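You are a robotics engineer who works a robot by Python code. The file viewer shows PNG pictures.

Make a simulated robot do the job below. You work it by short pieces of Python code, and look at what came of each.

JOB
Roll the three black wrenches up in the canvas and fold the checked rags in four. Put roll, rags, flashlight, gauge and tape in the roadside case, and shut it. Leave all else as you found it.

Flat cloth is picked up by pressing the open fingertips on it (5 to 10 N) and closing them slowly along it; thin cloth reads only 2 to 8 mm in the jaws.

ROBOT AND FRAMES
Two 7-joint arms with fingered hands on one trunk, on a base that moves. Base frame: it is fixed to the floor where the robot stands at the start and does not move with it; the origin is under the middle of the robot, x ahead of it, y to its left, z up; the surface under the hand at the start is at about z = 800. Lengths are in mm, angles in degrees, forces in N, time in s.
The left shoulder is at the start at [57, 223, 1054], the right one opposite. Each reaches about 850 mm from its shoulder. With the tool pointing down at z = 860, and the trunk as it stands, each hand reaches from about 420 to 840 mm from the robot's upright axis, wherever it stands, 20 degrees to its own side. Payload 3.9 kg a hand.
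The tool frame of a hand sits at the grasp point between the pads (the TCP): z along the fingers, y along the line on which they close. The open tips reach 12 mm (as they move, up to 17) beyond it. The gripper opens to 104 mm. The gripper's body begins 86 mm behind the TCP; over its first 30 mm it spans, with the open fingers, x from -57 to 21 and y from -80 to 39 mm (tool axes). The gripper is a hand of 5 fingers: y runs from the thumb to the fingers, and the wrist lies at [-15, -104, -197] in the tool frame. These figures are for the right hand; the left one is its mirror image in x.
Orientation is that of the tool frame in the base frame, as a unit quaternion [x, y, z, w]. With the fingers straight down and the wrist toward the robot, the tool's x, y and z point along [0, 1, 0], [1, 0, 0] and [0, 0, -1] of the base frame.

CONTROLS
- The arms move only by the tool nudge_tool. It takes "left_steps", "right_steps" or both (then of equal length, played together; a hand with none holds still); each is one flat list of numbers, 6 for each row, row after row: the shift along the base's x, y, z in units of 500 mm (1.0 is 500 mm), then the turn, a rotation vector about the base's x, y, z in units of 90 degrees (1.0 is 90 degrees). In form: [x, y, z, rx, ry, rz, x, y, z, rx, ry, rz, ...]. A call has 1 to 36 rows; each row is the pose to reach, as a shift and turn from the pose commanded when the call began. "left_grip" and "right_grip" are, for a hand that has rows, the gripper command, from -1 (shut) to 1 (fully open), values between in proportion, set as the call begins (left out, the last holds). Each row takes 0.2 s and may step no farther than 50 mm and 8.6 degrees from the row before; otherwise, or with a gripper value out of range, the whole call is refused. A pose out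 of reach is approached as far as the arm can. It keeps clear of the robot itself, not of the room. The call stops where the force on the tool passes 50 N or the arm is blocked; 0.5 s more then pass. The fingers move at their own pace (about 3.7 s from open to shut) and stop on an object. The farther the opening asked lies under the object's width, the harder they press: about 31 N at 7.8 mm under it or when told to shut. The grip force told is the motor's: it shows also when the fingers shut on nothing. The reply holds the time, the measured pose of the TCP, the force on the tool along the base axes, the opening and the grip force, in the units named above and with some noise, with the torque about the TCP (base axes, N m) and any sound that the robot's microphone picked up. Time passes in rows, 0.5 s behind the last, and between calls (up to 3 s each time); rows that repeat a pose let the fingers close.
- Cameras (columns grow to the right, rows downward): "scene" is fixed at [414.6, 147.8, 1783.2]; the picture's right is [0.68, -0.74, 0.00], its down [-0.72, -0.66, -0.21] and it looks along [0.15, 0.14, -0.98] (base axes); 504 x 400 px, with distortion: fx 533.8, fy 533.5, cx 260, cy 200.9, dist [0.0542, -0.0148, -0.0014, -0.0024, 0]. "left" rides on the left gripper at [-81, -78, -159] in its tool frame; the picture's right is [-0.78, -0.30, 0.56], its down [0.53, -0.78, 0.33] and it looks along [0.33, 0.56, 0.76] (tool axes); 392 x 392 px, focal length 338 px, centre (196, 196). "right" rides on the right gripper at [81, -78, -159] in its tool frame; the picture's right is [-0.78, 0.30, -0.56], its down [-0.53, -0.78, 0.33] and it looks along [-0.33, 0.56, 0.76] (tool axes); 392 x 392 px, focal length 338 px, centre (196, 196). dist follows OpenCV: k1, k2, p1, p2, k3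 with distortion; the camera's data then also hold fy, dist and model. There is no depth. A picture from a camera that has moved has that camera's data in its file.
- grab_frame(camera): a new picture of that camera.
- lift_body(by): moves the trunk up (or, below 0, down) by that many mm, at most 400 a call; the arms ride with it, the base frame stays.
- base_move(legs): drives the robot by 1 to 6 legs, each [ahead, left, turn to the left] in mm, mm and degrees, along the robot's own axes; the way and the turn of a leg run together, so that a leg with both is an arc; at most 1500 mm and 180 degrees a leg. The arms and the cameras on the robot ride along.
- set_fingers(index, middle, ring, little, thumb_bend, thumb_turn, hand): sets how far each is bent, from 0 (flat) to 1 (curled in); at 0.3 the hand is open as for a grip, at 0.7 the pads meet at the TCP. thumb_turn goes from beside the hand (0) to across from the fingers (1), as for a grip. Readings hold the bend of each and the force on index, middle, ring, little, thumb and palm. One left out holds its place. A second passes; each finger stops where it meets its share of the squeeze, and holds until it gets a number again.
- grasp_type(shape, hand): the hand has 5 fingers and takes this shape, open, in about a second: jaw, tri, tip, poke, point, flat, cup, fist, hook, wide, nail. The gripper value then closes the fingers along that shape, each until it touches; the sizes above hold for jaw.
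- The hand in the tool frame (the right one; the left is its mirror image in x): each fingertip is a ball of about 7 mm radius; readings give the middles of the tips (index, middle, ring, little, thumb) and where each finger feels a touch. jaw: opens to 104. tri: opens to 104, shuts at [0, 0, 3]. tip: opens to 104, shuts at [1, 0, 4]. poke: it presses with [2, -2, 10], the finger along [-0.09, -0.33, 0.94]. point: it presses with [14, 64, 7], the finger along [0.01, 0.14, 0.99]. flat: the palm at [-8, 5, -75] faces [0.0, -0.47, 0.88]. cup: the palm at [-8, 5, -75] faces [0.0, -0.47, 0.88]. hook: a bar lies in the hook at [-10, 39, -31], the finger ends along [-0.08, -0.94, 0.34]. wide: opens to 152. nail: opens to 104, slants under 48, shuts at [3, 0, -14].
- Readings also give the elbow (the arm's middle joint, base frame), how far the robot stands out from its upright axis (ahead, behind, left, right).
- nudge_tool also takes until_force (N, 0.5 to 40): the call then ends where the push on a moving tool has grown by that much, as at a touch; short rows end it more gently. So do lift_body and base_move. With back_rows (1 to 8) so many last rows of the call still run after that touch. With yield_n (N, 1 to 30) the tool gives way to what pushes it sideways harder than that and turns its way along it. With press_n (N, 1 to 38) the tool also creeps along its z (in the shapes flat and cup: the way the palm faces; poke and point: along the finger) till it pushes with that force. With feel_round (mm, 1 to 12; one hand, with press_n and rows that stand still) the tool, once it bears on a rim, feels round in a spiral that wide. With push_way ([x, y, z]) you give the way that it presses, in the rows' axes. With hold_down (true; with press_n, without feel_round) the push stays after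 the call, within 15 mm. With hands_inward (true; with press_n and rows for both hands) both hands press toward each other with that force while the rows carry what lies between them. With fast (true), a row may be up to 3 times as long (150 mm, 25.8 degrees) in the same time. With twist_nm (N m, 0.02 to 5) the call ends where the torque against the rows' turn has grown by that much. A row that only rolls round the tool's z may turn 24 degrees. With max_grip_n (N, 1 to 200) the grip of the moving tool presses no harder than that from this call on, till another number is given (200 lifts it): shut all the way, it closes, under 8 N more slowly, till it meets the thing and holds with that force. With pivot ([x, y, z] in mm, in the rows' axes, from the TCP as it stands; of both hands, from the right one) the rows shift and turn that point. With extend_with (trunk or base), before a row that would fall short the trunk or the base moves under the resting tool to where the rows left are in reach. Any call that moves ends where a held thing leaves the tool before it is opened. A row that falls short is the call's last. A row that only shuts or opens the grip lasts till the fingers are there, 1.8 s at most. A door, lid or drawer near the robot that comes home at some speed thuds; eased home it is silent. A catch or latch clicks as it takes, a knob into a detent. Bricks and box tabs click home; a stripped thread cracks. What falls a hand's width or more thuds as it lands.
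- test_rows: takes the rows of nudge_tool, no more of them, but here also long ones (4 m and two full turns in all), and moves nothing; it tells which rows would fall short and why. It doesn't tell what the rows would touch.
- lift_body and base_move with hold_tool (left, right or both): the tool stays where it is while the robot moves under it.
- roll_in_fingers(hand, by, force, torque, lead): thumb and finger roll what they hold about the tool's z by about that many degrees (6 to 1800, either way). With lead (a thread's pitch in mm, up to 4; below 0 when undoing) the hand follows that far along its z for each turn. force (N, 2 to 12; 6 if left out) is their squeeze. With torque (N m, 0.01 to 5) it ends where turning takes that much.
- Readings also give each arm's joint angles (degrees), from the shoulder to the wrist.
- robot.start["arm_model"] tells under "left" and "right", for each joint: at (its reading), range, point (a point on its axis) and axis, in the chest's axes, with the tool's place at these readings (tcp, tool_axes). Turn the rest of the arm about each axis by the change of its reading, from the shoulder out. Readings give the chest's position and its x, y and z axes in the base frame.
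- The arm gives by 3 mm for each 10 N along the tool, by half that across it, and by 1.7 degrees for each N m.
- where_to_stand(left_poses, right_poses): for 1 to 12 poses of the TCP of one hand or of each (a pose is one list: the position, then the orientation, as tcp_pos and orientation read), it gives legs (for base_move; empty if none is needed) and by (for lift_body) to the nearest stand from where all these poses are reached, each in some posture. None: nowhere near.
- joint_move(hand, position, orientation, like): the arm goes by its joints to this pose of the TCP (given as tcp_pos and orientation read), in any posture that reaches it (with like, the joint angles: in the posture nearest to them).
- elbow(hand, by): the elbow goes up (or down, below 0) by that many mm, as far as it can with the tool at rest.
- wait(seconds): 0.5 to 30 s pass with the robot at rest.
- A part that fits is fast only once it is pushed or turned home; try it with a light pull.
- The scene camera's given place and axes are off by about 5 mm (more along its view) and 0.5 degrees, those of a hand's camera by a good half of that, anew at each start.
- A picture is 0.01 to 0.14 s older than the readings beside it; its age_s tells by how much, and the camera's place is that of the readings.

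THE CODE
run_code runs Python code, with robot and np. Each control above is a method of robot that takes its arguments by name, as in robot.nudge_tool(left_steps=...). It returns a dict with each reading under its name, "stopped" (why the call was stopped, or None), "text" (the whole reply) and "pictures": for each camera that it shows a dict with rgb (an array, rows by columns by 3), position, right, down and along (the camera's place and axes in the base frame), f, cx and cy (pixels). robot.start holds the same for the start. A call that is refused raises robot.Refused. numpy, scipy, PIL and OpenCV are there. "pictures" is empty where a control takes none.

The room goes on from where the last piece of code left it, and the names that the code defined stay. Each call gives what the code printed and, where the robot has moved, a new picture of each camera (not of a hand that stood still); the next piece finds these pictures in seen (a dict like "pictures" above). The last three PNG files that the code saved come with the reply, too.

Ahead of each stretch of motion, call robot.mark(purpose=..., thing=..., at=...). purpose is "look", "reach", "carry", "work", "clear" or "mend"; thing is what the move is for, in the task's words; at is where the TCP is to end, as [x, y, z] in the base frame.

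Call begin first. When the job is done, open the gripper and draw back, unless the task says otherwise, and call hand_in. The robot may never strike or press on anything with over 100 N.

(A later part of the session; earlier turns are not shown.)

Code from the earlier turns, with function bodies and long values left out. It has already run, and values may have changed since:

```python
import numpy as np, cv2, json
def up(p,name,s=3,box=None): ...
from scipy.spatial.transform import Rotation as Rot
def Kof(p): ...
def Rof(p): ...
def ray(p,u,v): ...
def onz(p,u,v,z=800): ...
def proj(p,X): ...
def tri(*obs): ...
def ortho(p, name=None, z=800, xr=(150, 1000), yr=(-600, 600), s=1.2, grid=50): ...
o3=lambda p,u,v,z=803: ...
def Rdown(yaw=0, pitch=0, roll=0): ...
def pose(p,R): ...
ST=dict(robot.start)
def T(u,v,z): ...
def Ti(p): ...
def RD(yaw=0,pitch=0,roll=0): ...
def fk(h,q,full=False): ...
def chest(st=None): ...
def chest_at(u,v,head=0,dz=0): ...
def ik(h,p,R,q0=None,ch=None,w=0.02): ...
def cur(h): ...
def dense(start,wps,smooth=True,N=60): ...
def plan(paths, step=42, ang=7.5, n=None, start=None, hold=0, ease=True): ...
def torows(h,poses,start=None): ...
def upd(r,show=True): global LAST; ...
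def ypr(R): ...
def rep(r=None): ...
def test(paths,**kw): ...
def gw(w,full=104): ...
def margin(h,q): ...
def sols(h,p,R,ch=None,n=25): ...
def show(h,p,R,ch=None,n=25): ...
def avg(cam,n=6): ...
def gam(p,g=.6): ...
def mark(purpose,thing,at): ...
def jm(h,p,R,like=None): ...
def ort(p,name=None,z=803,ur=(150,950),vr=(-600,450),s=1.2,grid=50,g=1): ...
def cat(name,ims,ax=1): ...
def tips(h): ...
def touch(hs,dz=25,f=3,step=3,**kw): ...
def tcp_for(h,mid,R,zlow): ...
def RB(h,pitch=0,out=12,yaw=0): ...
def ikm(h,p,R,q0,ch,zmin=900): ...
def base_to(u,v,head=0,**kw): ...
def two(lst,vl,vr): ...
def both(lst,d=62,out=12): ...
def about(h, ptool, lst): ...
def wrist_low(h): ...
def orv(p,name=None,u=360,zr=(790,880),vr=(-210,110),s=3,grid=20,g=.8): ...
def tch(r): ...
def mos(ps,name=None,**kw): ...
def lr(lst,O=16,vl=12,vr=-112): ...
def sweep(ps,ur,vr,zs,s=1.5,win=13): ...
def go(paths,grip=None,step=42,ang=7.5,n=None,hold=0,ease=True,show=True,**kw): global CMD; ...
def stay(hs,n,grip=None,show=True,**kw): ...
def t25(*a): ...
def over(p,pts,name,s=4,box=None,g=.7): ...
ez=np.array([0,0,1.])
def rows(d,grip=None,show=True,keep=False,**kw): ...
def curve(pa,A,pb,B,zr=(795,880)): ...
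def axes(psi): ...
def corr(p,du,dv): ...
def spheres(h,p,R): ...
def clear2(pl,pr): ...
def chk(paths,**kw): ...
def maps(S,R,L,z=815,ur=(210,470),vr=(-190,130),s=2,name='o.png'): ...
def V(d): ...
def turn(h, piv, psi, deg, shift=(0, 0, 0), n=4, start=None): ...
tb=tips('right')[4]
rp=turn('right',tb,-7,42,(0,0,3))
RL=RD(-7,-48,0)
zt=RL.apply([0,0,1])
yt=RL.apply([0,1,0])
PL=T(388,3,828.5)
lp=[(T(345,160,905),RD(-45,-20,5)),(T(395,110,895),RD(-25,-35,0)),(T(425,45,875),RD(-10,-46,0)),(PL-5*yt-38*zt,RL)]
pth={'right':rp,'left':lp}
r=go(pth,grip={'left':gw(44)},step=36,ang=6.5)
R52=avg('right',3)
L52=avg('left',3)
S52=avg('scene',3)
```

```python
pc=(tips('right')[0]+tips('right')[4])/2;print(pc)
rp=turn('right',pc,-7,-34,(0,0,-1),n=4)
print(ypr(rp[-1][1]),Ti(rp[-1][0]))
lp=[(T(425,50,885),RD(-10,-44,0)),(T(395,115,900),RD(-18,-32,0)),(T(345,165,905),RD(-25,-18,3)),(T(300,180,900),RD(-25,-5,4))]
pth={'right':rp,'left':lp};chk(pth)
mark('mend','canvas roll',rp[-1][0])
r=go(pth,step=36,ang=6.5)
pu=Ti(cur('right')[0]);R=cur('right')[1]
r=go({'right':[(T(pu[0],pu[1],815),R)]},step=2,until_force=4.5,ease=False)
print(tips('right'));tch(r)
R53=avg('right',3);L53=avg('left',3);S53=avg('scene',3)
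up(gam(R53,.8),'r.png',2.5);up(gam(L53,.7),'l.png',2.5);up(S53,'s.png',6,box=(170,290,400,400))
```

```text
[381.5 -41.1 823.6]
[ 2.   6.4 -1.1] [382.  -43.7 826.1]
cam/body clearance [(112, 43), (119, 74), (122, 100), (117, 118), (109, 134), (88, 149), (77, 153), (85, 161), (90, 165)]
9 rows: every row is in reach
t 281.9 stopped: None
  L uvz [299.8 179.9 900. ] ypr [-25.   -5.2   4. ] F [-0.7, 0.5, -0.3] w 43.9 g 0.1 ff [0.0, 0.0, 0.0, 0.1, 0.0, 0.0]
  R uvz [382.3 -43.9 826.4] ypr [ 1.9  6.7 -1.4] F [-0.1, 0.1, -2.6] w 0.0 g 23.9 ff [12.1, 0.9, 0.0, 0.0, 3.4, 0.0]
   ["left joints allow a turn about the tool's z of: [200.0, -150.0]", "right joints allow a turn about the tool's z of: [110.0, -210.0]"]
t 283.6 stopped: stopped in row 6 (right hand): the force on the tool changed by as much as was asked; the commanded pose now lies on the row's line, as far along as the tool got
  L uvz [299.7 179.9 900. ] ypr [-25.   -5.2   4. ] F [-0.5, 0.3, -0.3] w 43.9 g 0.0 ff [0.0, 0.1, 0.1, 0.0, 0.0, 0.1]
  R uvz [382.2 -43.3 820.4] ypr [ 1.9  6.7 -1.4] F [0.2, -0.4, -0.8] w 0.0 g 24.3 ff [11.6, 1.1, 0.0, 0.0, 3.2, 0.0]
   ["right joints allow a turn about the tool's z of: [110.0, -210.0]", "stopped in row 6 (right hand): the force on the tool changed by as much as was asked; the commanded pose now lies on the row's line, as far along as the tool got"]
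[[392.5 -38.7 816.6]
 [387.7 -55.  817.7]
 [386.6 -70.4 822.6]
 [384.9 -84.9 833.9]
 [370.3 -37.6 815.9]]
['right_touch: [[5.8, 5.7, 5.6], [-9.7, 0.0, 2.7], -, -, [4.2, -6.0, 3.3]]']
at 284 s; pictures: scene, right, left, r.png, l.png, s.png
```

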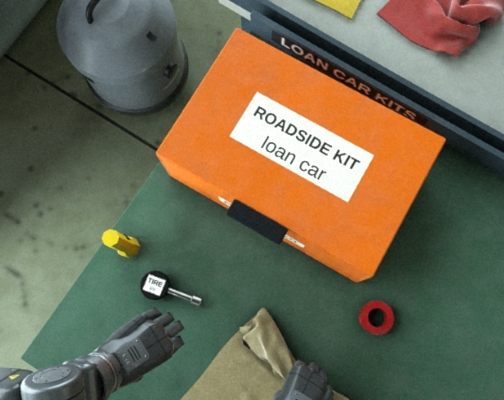

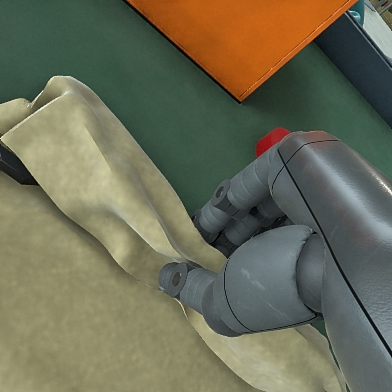

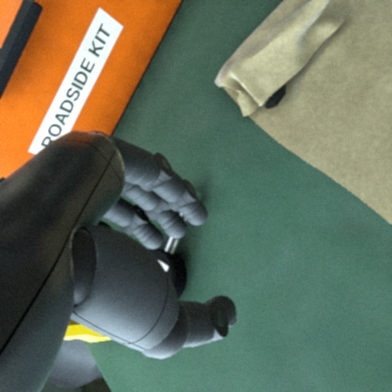

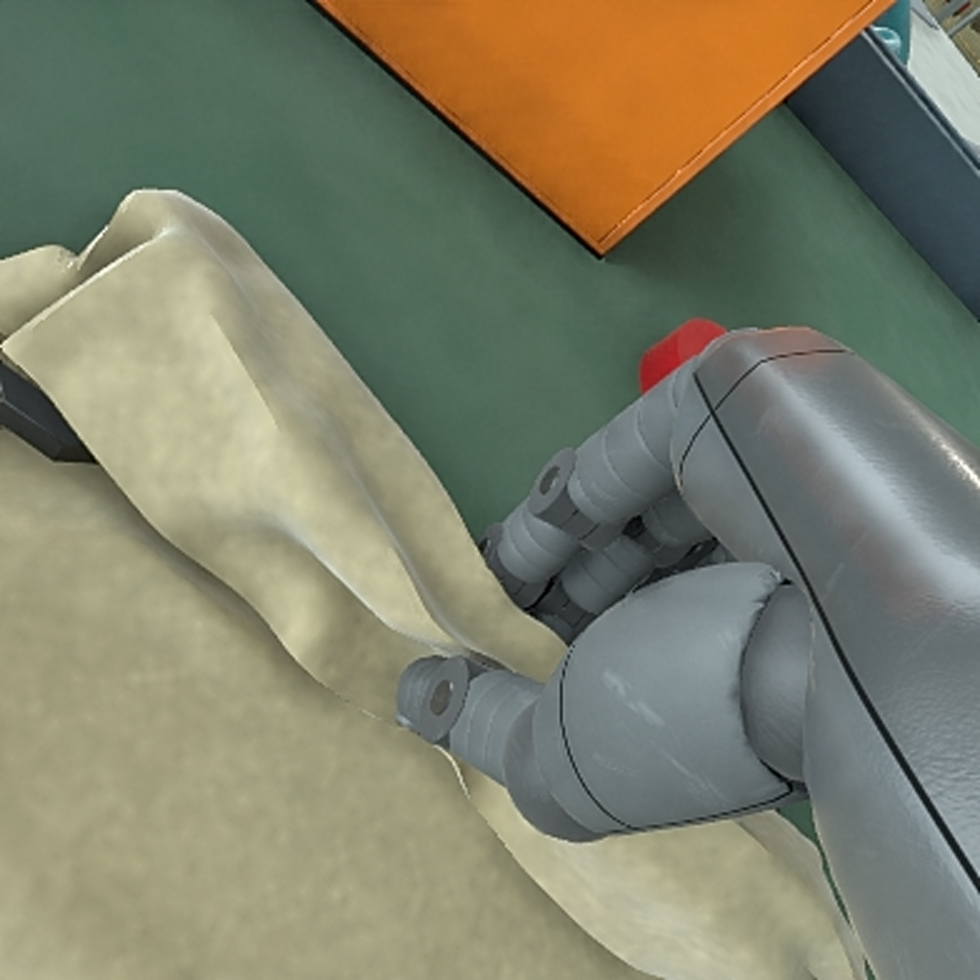

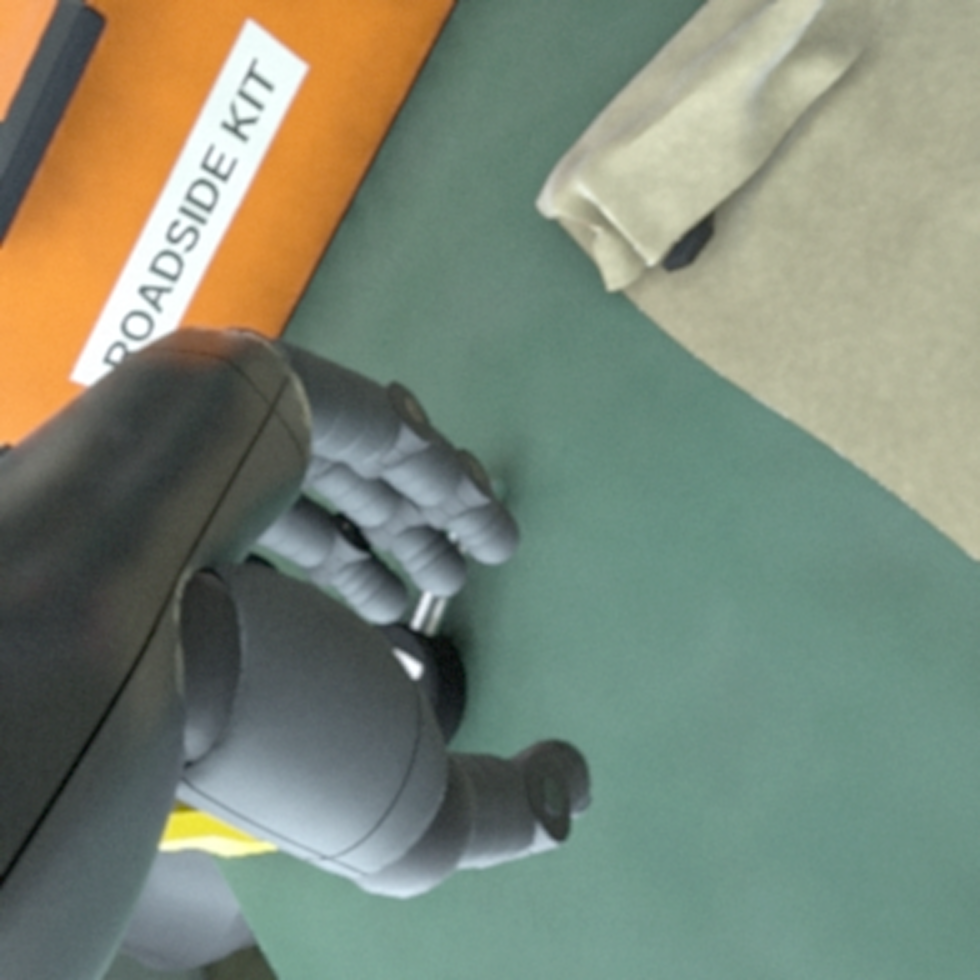

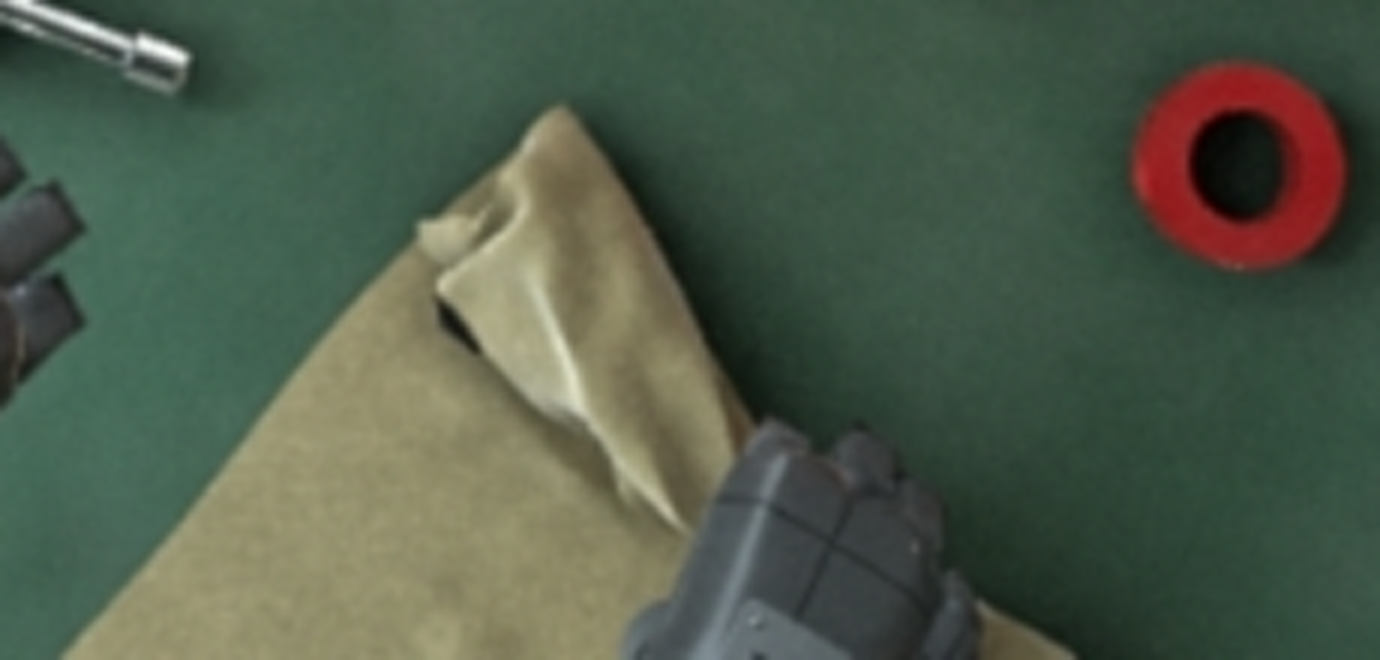

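```python
maps(S53,R53,L53,z=815)
print(t25((R53,57,461),(L53,713,232)),t25((R53,3,345),(L53,650,266)),t25((R53,165,232),(L53,580,185)),t25((R53,140,190),(L53,540,205)))
print(ST['right_wrist_torque'])
```

```text
(array([375.7,  50.6, 803.6]), [0.6, 0.6]) (array([387.5,  71.1, 808.8]), [0.3, 0.3]) (array([415.5,  60.6, 832.1]), [0.0, 0.0]) (array([431. ,  71.3, 825. ]), [2.3, 2.3])
[0.02, -0.04, -0.03]
at 284 s; pictures: o.png
```

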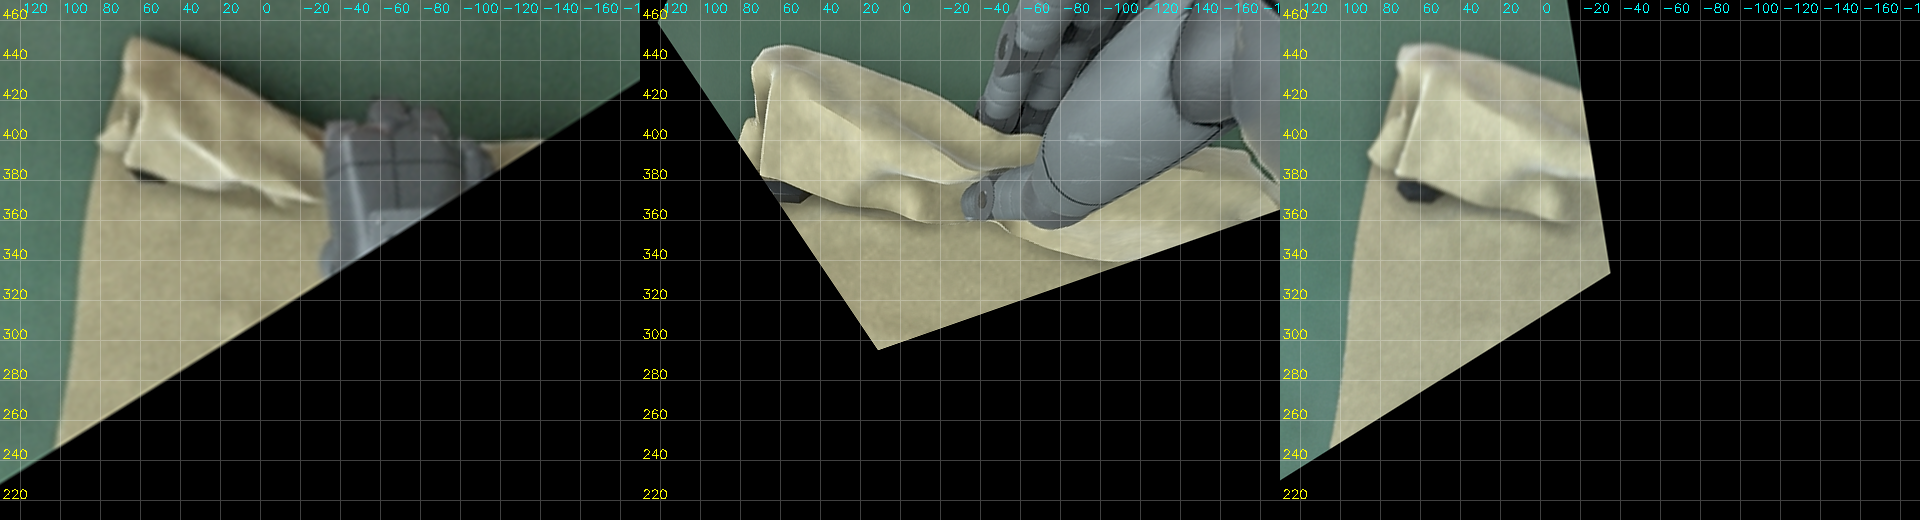

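```python
p,R=cur('right');c=T(381,-41,816)
def yawed(d,dz): 
    Q_=Rot.from_rotvec(np.radians(d)*ez);return (c+Q_.apply(p-c)+[0,0,dz],Q_*R)
r=rows({'right':[yawed(0,3),yawed(2,6),yawed(6,7),yawed(10,7),yawed(13,6),yawed(14,4)]},show=False)
pu=Ti(cur('right')[0]);R2=cur('right')[1]
r=go({'right':[(T(pu[0],pu[1],815),R2)]},step=2,until_force=5,ease=False)
print(tips('right'));tch(r)
R54=avg('right',3);L54=avg('left',3);S54=avg('scene',3)
up(gam(R54,.8),'r.png',2.5);up(gam(L54,.7),'l.png',5,box=(180,0,392,160));maps(S54,R54,L54)
```

```text
t 286.6 stopped: stopped in row 4 (right hand): the force on the tool changed by as much as was asked; the commanded pose now lies on the row's line, as far along as the tool got
  L uvz [299.8 179.8 900. ] ypr [-25.   -5.2   4. ] F [-0.7, 0.3, -0.4] w 43.9 g 0.1 ff [0.0, 0.0, 0.0, 0.0, 0.0, 0.1]
  R uvz [382.9 -43.1 822.4] ypr [15.6  6.6 -1.4] F [0.1, -0.2, -1.4] w 0.0 g 24.3 ff [12.1, 1.2, 0.1, 0.0, 3.7, 0.0]
   ["right joints allow a turn about the tool's z of: [120.0, -200.0]", "stopped in row 4 (right hand): the force on the tool changed by as much as was asked; the commanded pose now lies on the row's line, as far along as the tool got"]
[[391.7 -36.1 818.6]
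 [391.  -53.1 819.7]
 [393.  -68.6 826. ]
 [395.4 -82.7 836. ]
 [370.6 -39.3 818.4]]
['right_touch: [[5.8, 6.4, 4.4], [-9.6, -1.1, 3.0], -, -, [3.9, -5.9, 3.3]]']
at 287 s; pictures: scene, right, r.png, l.png, o.png
```

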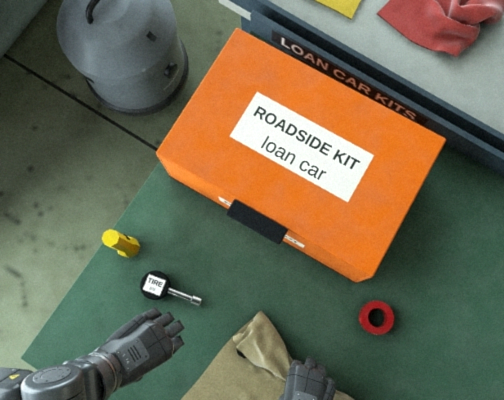

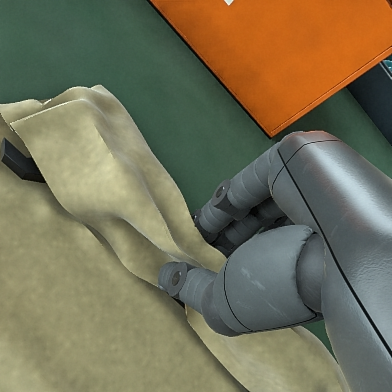

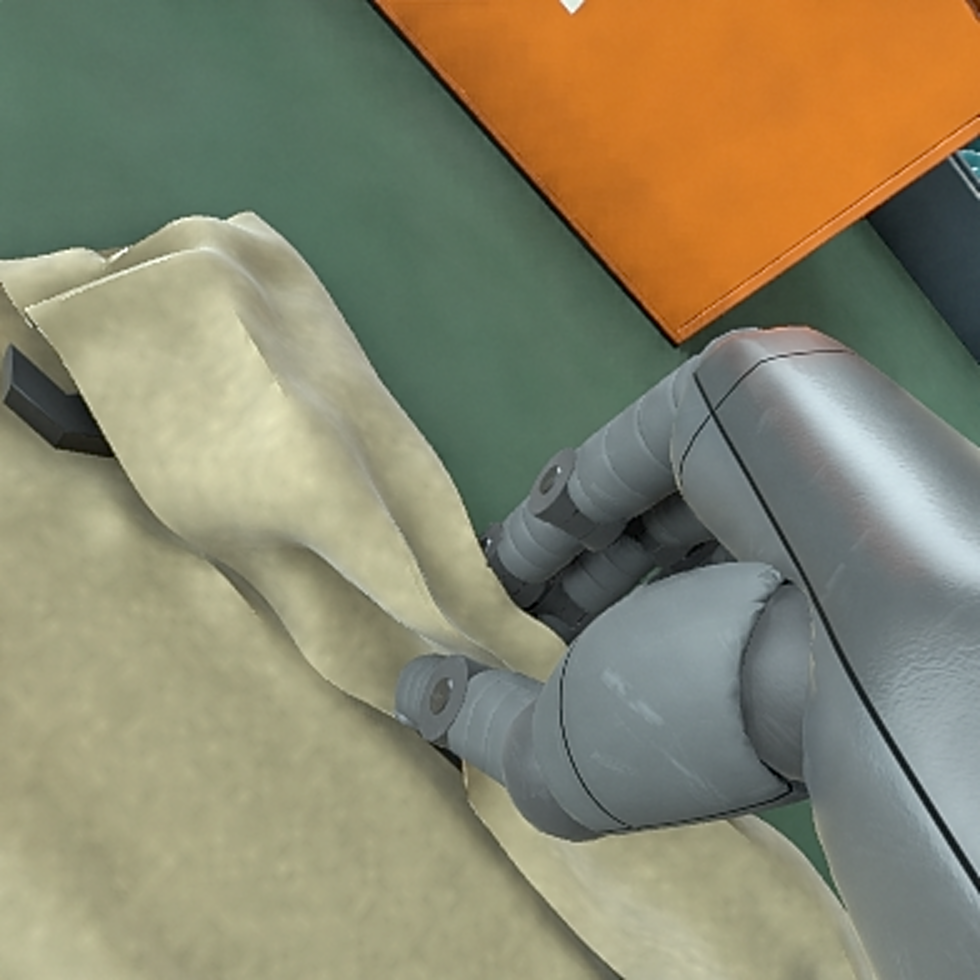

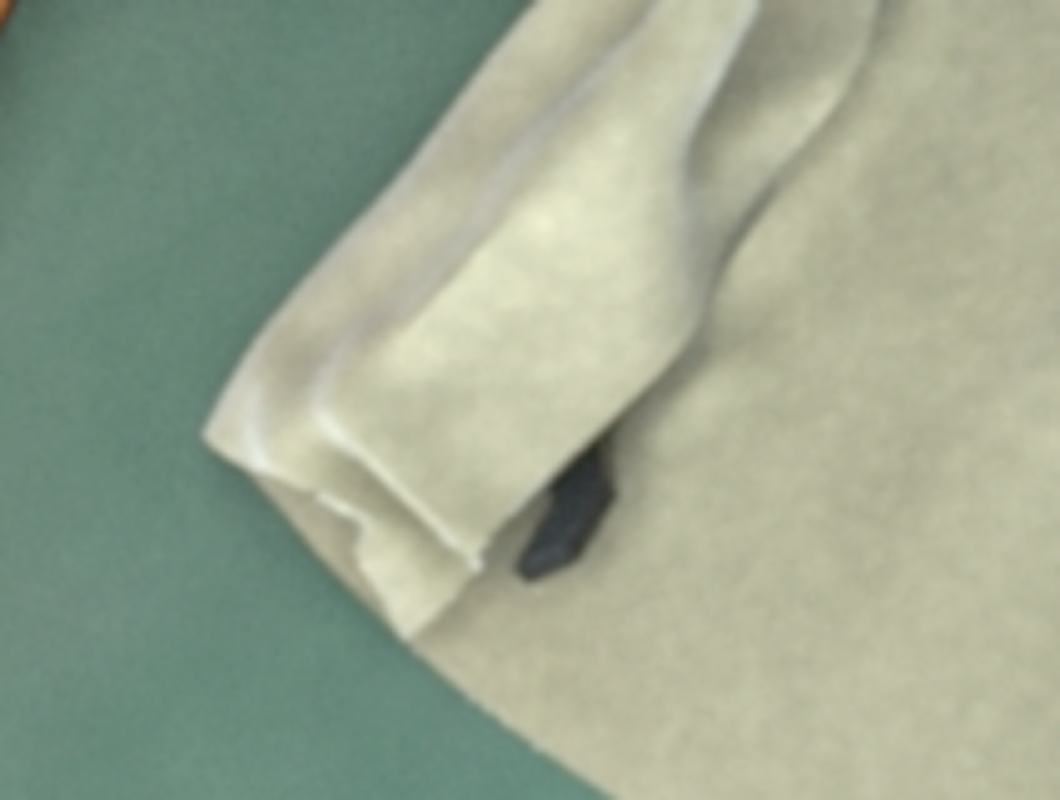

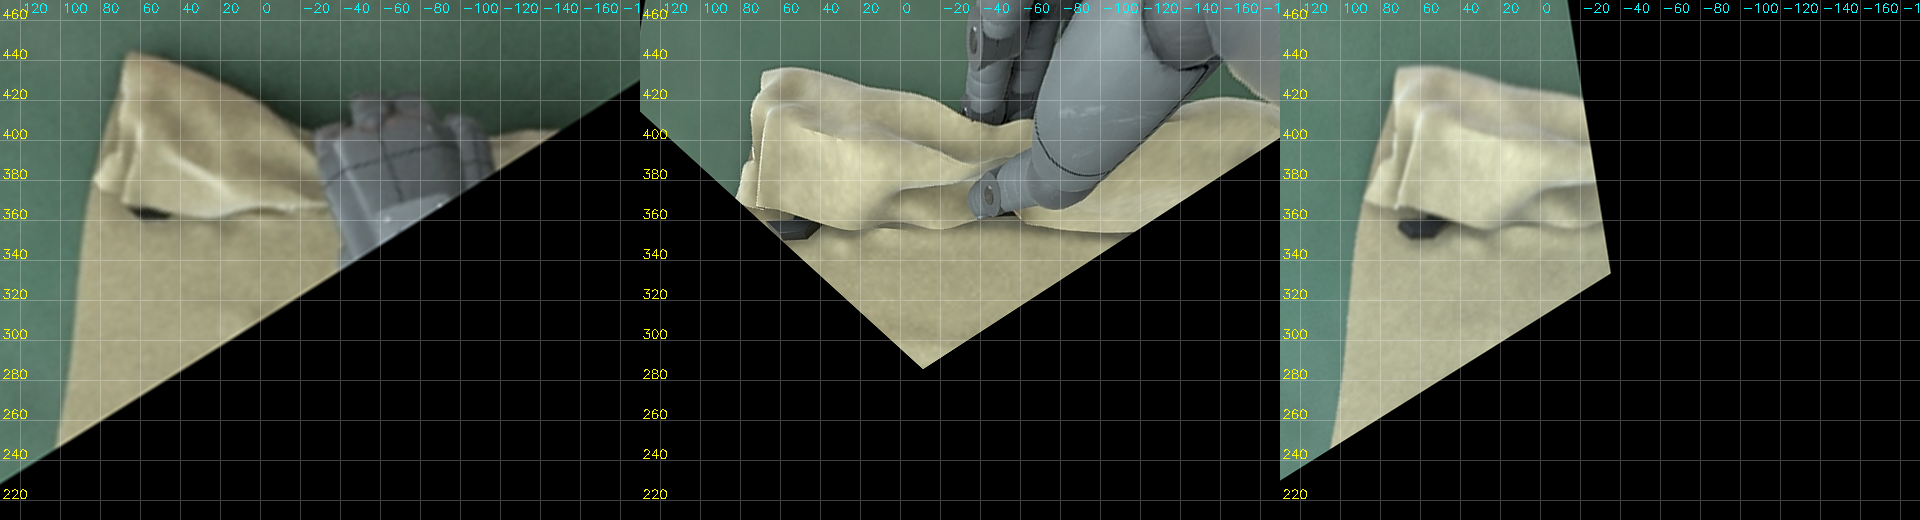

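```python
p,R=cur('right');c=T(381,-41,818)
def yr(d,ro,dz,du=0):
    Q_=Rot.from_rotvec(np.radians(d)*ez)*Rot.from_rotvec(np.radians(ro)*V([1,0,0]));return (c+Q_.apply(p-c)+V([du,0,dz]),Q_*R)
r=rows({'right':[yr(-1,2,3),yr(-1,5,8),yr(2,6,10),yr(6,6,10),yr(10,6,9),yr(11,5,7),yr(11,3,4)]})
print(tips('right'));tch(r);print(ST['right_wrist_torque'])
R54=avg('right',3);L54=avg('left',3);S54=avg('scene',3)
up(gam(R54,.8),'r.png',2.5);up(gam(L54,.7),'l.png',5,box=(180,0,392,160));maps(S54,R54,L54)
```

```text
t 288.2 stopped: None
  L uvz [299.8 180.2 900. ] ypr [-25.   -5.2   4. ] F [-0.6, 0.5, -0.3] w 43.9 g 0.0 ff [0.0, 0.0, 0.1, 0.0, 0.1, 0.0]
  R uvz [383.3 -43.  825.9] ypr [27.1  7.4  1.5] F [-0.2, 0.0, -2.7] w 0.0 g 23.9 ff [12.0, 1.2, 0.1, 0.0, 3.8, 0.0]
   ["right joints allow a turn about the tool's z of: [140.0, -30.0]"]
[[390.5 -34.3 822.4]
 [393.2 -51.1 822.6]
 [398.3 -66.2 828.2]
 [403.6 -80.1 837.4]
 [370.5 -41.6 822.1]]
['right_touch: [[6.0, 5.5, 5.3], [-10.3, -0.8, 3.2], -, -, [3.9, -6.0, 3.2]]']
[0.0, -0.03, -0.04]
at 288 s; pictures: scene, right, r.png, l.png, o.png
```

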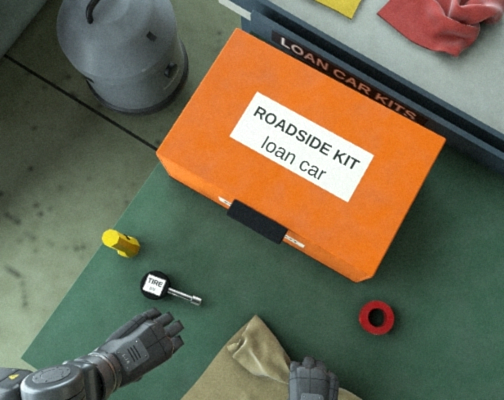

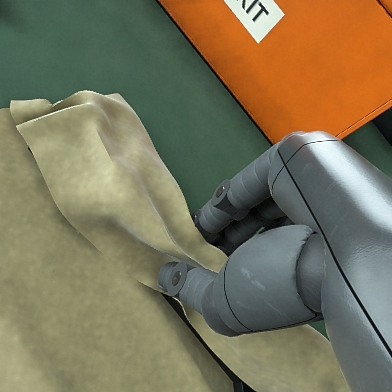

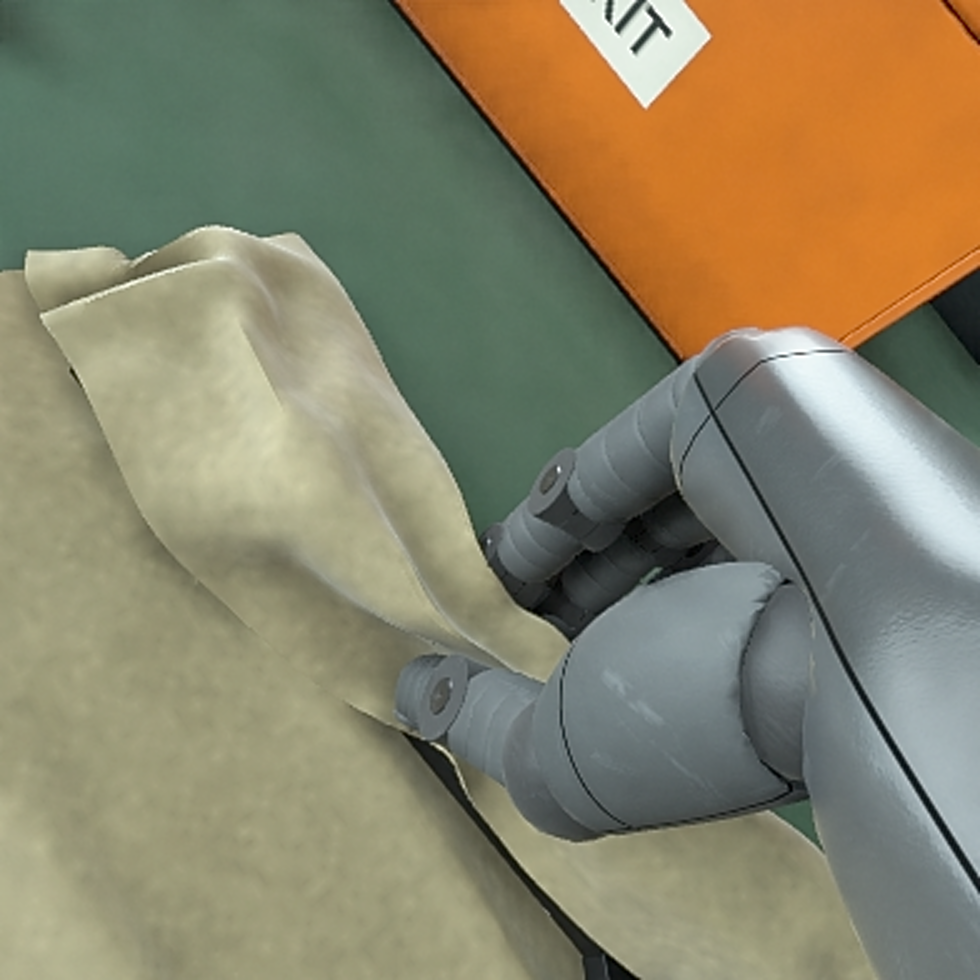

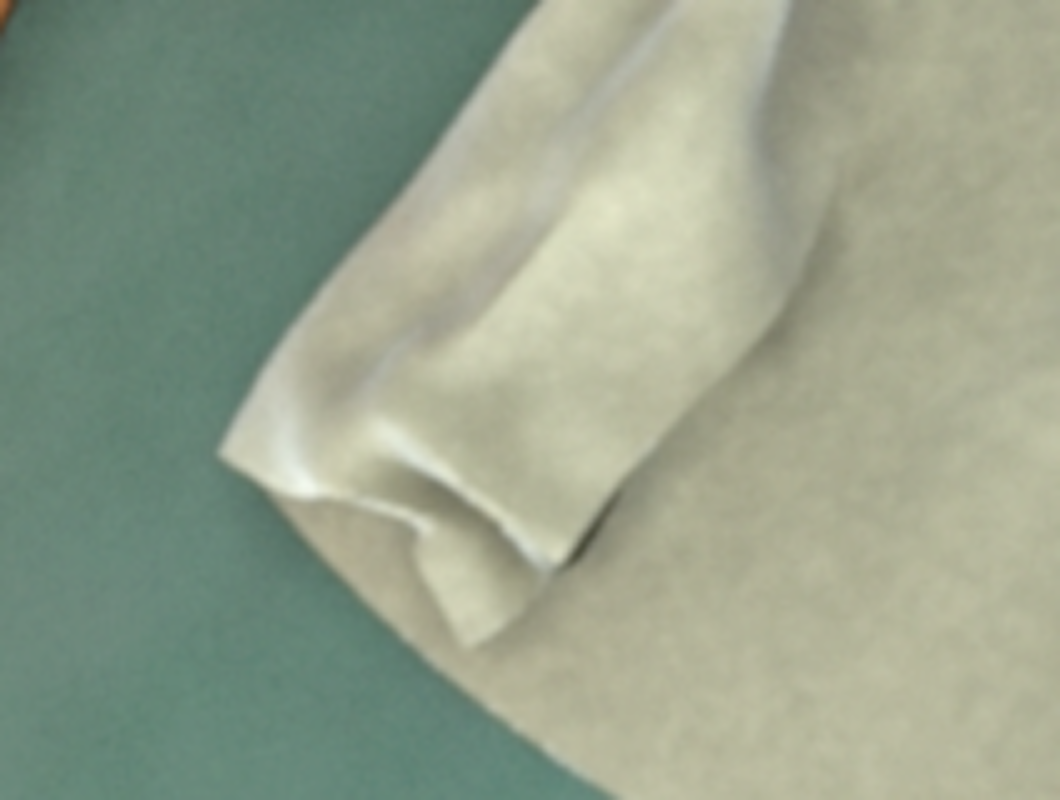

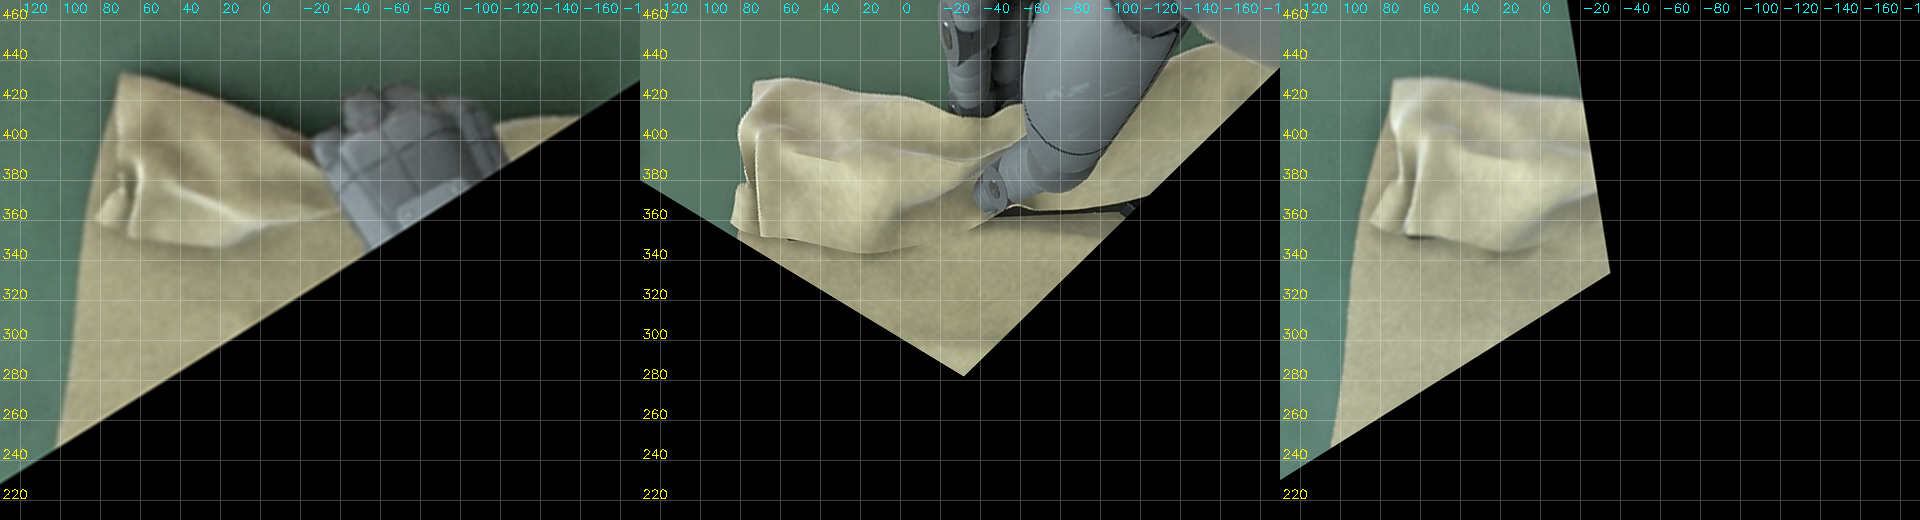

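```python
r=rows({'right':[yr(11,2,1.5),yr(10.5,1,-1),yr(10.5,0,-3),yr(10.5,0,-5)]},until_force=4)
pu=Ti(cur('right')[0]);R2=cur('right')[1]
mark('clear','canvas roll',T(380,-45,865))
r=stay('right',4,gw(36),show=False)
mark('reach','canvas',T(245,-140,865))
pth={'right':[(T(pu[0]-3,pu[1],858),R2),(T(330,-90,885),RD(12,4,0)),(T(250,-140,872),RD(-3,0,0))],
     'left':[(T(290,165,895),RD(-22,-4,3)),(T(272,135,885),RD(-14,-2,2)),(T(255,98,872),RD(-5,0,0))]}
chk(pth)
```

```text
t 289.7 stopped: stopped in row 4 (right hand): the force on the tool changed by as much as was asked; the commanded pose now lies on the row's line, as far along as the tool got
  L uvz [299.9 179.7 899.9] ypr [-25.   -5.3   4. ] F [-0.6, 0.8, 0.0] w 43.9 g 0.1 ff [0.1, 0.0, 0.0, 0.1, 0.0, 0.0]
  R uvz [383.2 -42.1 822.4] ypr [26.   6.3 -0.9] F [-0.2, -0.2, -1.3] w 0.0 g 24.2 ff [12.0, 1.1, 0.1, 0.0, 3.8, 0.0]
   ["right joints allow a turn about the tool's z of: [140.0, -190.0]", "stopped in row 4 (right hand): the force on the tool changed by as much as was asked; the commanded pose now lies on the row's line, as far along as the tool got"]
cam/body clearance [(100, 165), (74, 158), (63, 171), (53, 182), (41, 185), (31, 179), (27, 176)]
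7 rows: every row is in reach
at 291 s; pictures: scene, right
```

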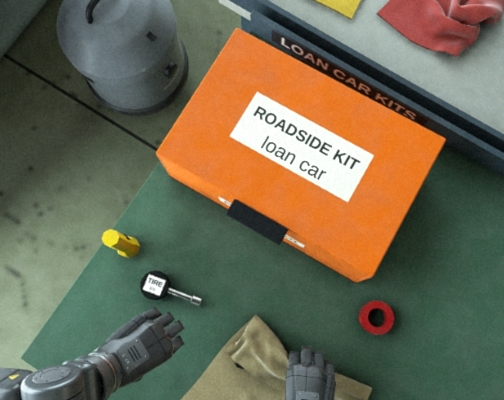

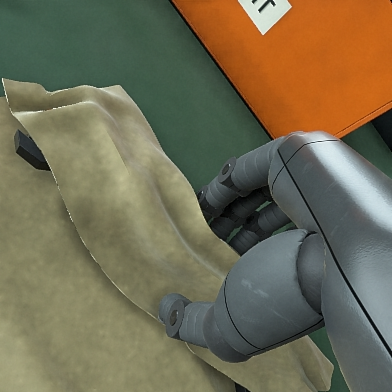

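```python
pth['right']=[(T(pu[0]-3,pu[1],858),R2),(T(345,-75,885),RD(14,4,0)),(T(300,-110,885),RD(4,2,0))]
pth['left']=[(T(295,172,897),RD(-23,-4,3)),(T(285,160,893),RD(-18,-3,2)),(T(275,145,885),RD(-12,0,0))]
r=go(pth,grip={'left':gw(40),'right':gw(40)},step=36)
R55=avg('right',3);L55=avg('left',3);S55=avg('scene',3)
up(gam(R55,.8),'r.png',2.5);up(gam(L55,.7),'l.png',2.5);maps(S55,R55,L55,z=803,ur=(170,470))
```

```text
t 293.0 stopped: None
  L uvz [274.7 144.4 885.1] ypr [-11.9   0.1  -0.1] F [-0.5, 0.6, -0.3] w 40.1 g 0.0 ff [0.0, 0.1, 0.0, 0.1, 0.0, 0.0]
  R uvz [ 299.5 -111.1  884.7] ypr [ 4.1  2.2 -0. ] F [0.0, 0.0, 0.0] w 38.9 g 0.0 ff [0.0, 0.0, 0.0, 0.1, 0.0, 0.1]
   ["left joints allow a turn about the tool's z of: [220.0, -110.0]", "right joints allow a turn about the tool's z of: [130.0, -240.0]"]
at 293 s; pictures: scene, right, left, r.png, l.png, o.png
```

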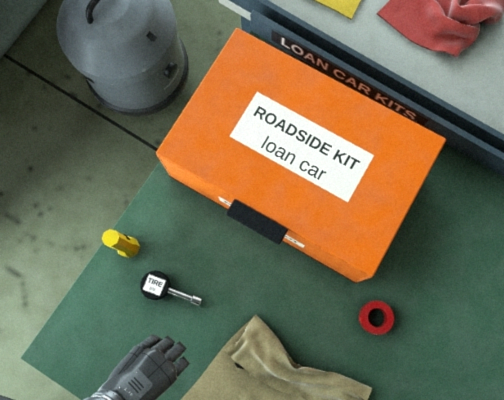

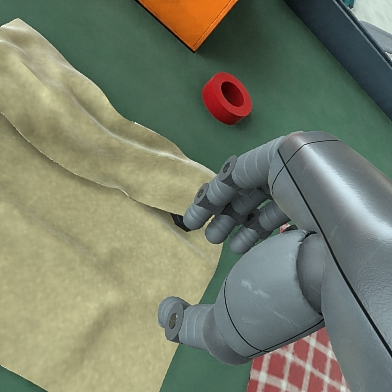

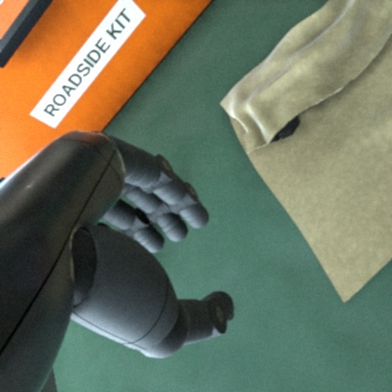

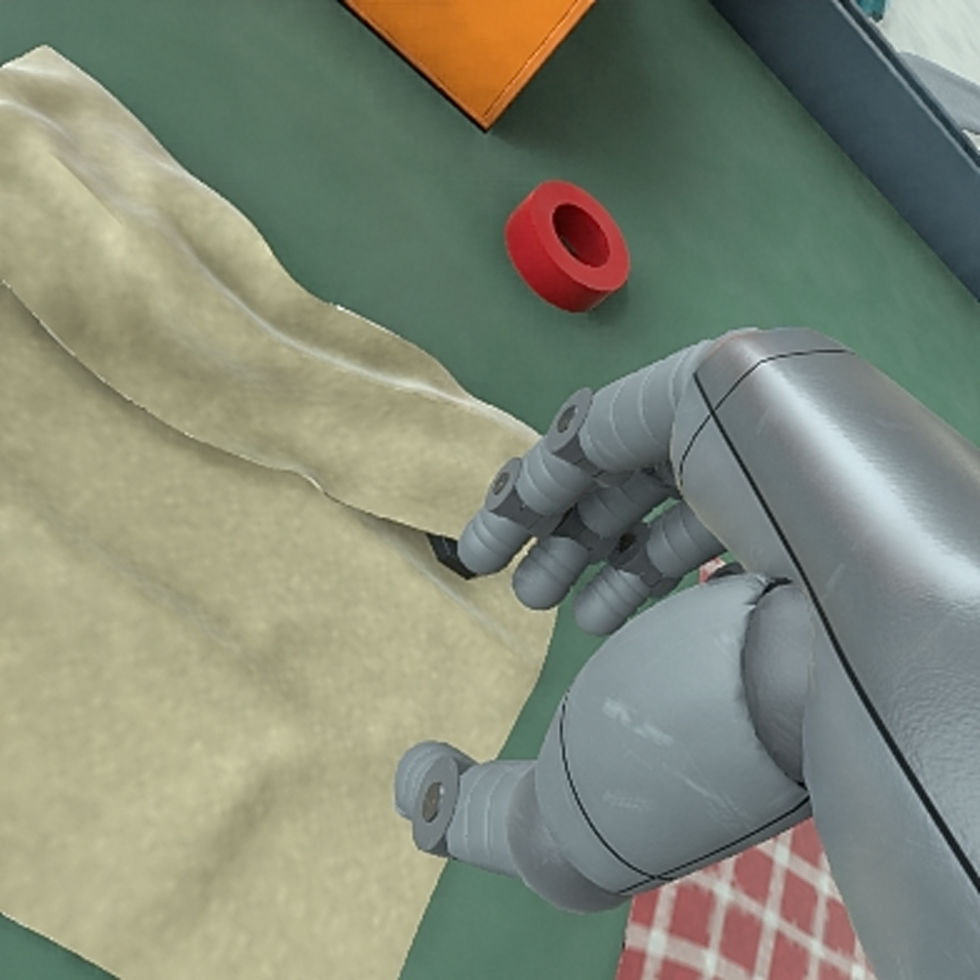

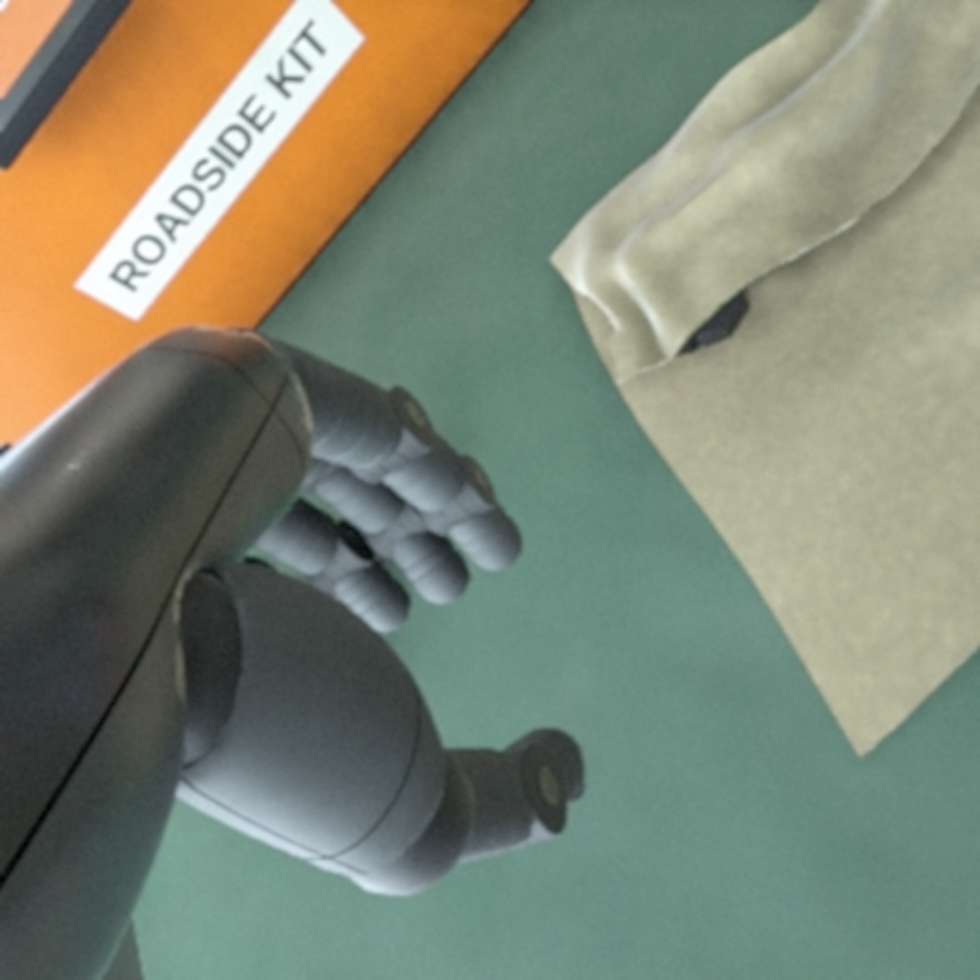

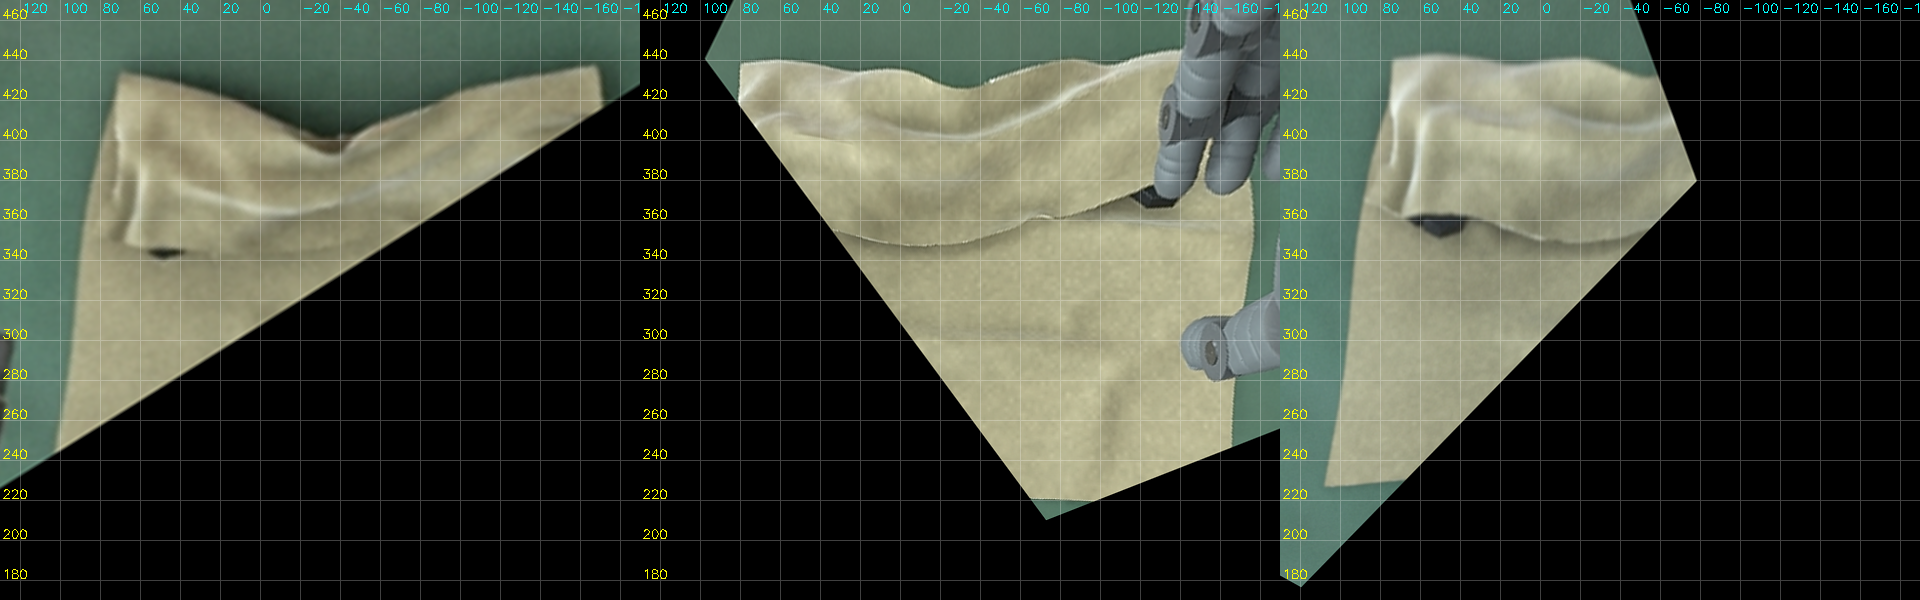

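```python
RLp=RD(-3,2,-4)
Rr=RD(-8,2,0)
th=np.array([0.3,-59,2.0])
pr=T(343,-14,810.5)-Rr.apply(th);print(Ti(pr))
pth={'left':[(T(262,105,860),RD(-7,1,-2)),(T(255.5,78,822),RLp)],
     'right':[(T(365,-55,880),RD(-3,2,0)),(pr+[0,0,32],Rr)]}
chk(pth)
print(clear2((T(255.5,78,812),RLp),(pr,Rr)),clear2((T(235,78,815),RLp),(pr+V([25,0,0]),Rr)))
```

```text
[401.3 -22.5 814.6]
cam/body clearance [(52, 189), (46, 151), (57, 113), (55, 87), (58, 80)]
5 rows: every row is in reach
(45, 75) (69, 93)
at 293 s; pictures: scene
```

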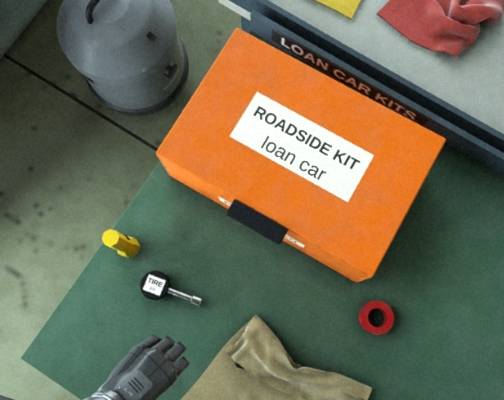

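```python
pth['right'][-1]=(pr+[0,0,42],Rr)
mark('reach','canvas',T(255.5,78,812))
r=go(pth,grip={'left':gw(28),'right':1},n=9,show=False,max_grip_n=200)
r=go({'left':[(T(255.5,78,809),RLp)]},step=4,until_force=3,ease=False)
print(tips('left'))
r=stay('left',2,None,press_n=7,show=False)
r=stay('left',6,-1,press_n=7,max_grip_n=200)
print(tips('left'));tch(r)
R56=avg('right',3);L56=avg('left',3);S56=avg('scene',3)
up(gam(R56,.8),'r.png',2.5);up(gam(L56,.7),'l.png',2.5);maps(S56,R56,L56,z=803,ur=(170,470))
```

```text
t 297.0 stopped: stopped in row 4 (left hand): the force on the tool changed by as much as was asked; the commanded pose now lies on the row's line, as far along as the tool got
  L uvz [255.8  77.7 813.3] ypr [-3.2  2.2 -4.2] F [-0.3, 0.3, 2.3] w 27.5 g 0.1 ff [0.0, 0.1, 0.0, 0.0, 0.0, 0.0]
  R uvz [401.4 -21.5 856.7] ypr [-8.1  2.   0. ] F [-0.2, 0.1, 0.2] w 97.4 g 0.0 ff [0.1, 0.1, 0.1, 0.0, 0.0, 0.0]
   ["left joints allow a turn about the tool's z of: [190.0, -80.0]", "stopped in row 4 (left hand): the force on the tool changed by as much as was asked; the commanded pose now lies on the row's line, as far along as the tool got"]
[[275.3  70.  810.9]
 [277.8  87.1 809.9]
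 [277.4 103.3 811.3]
 [282.  119.3 823.2]
 [234.8  78.6 808.9]]
t 301.0 stopped: None
  L uvz [256.1  78.  812.5] ypr [-3.2  2.4 -4.3] F [-0.7, 1.4, 7.0] w 0.0 g 30.9 ff [0.1, 0.0, 0.0, 0.0, 0.0, 0.1]
  R uvz [401.2 -21.5 857. ] ypr [-8.1  2.   0. ] F [-0.2, 0.0, -0.1] w 97.4 g 0.1 ff [0.0, 0.0, 0.0, 0.0, 0.0, 0.1]
   ["left joints allow a turn about the tool's z of: [190.0, -80.0]"]
[[261.4  70.8 808.8]
 [254.6  89.5 809.4]
 [257.5 105.9 810.3]
 [259.6 122.4 822. ]
 [251.2  76.1 809.2]]
[]
at 304 s; pictures: scene, right, left, r.png, l.png, o.png
```

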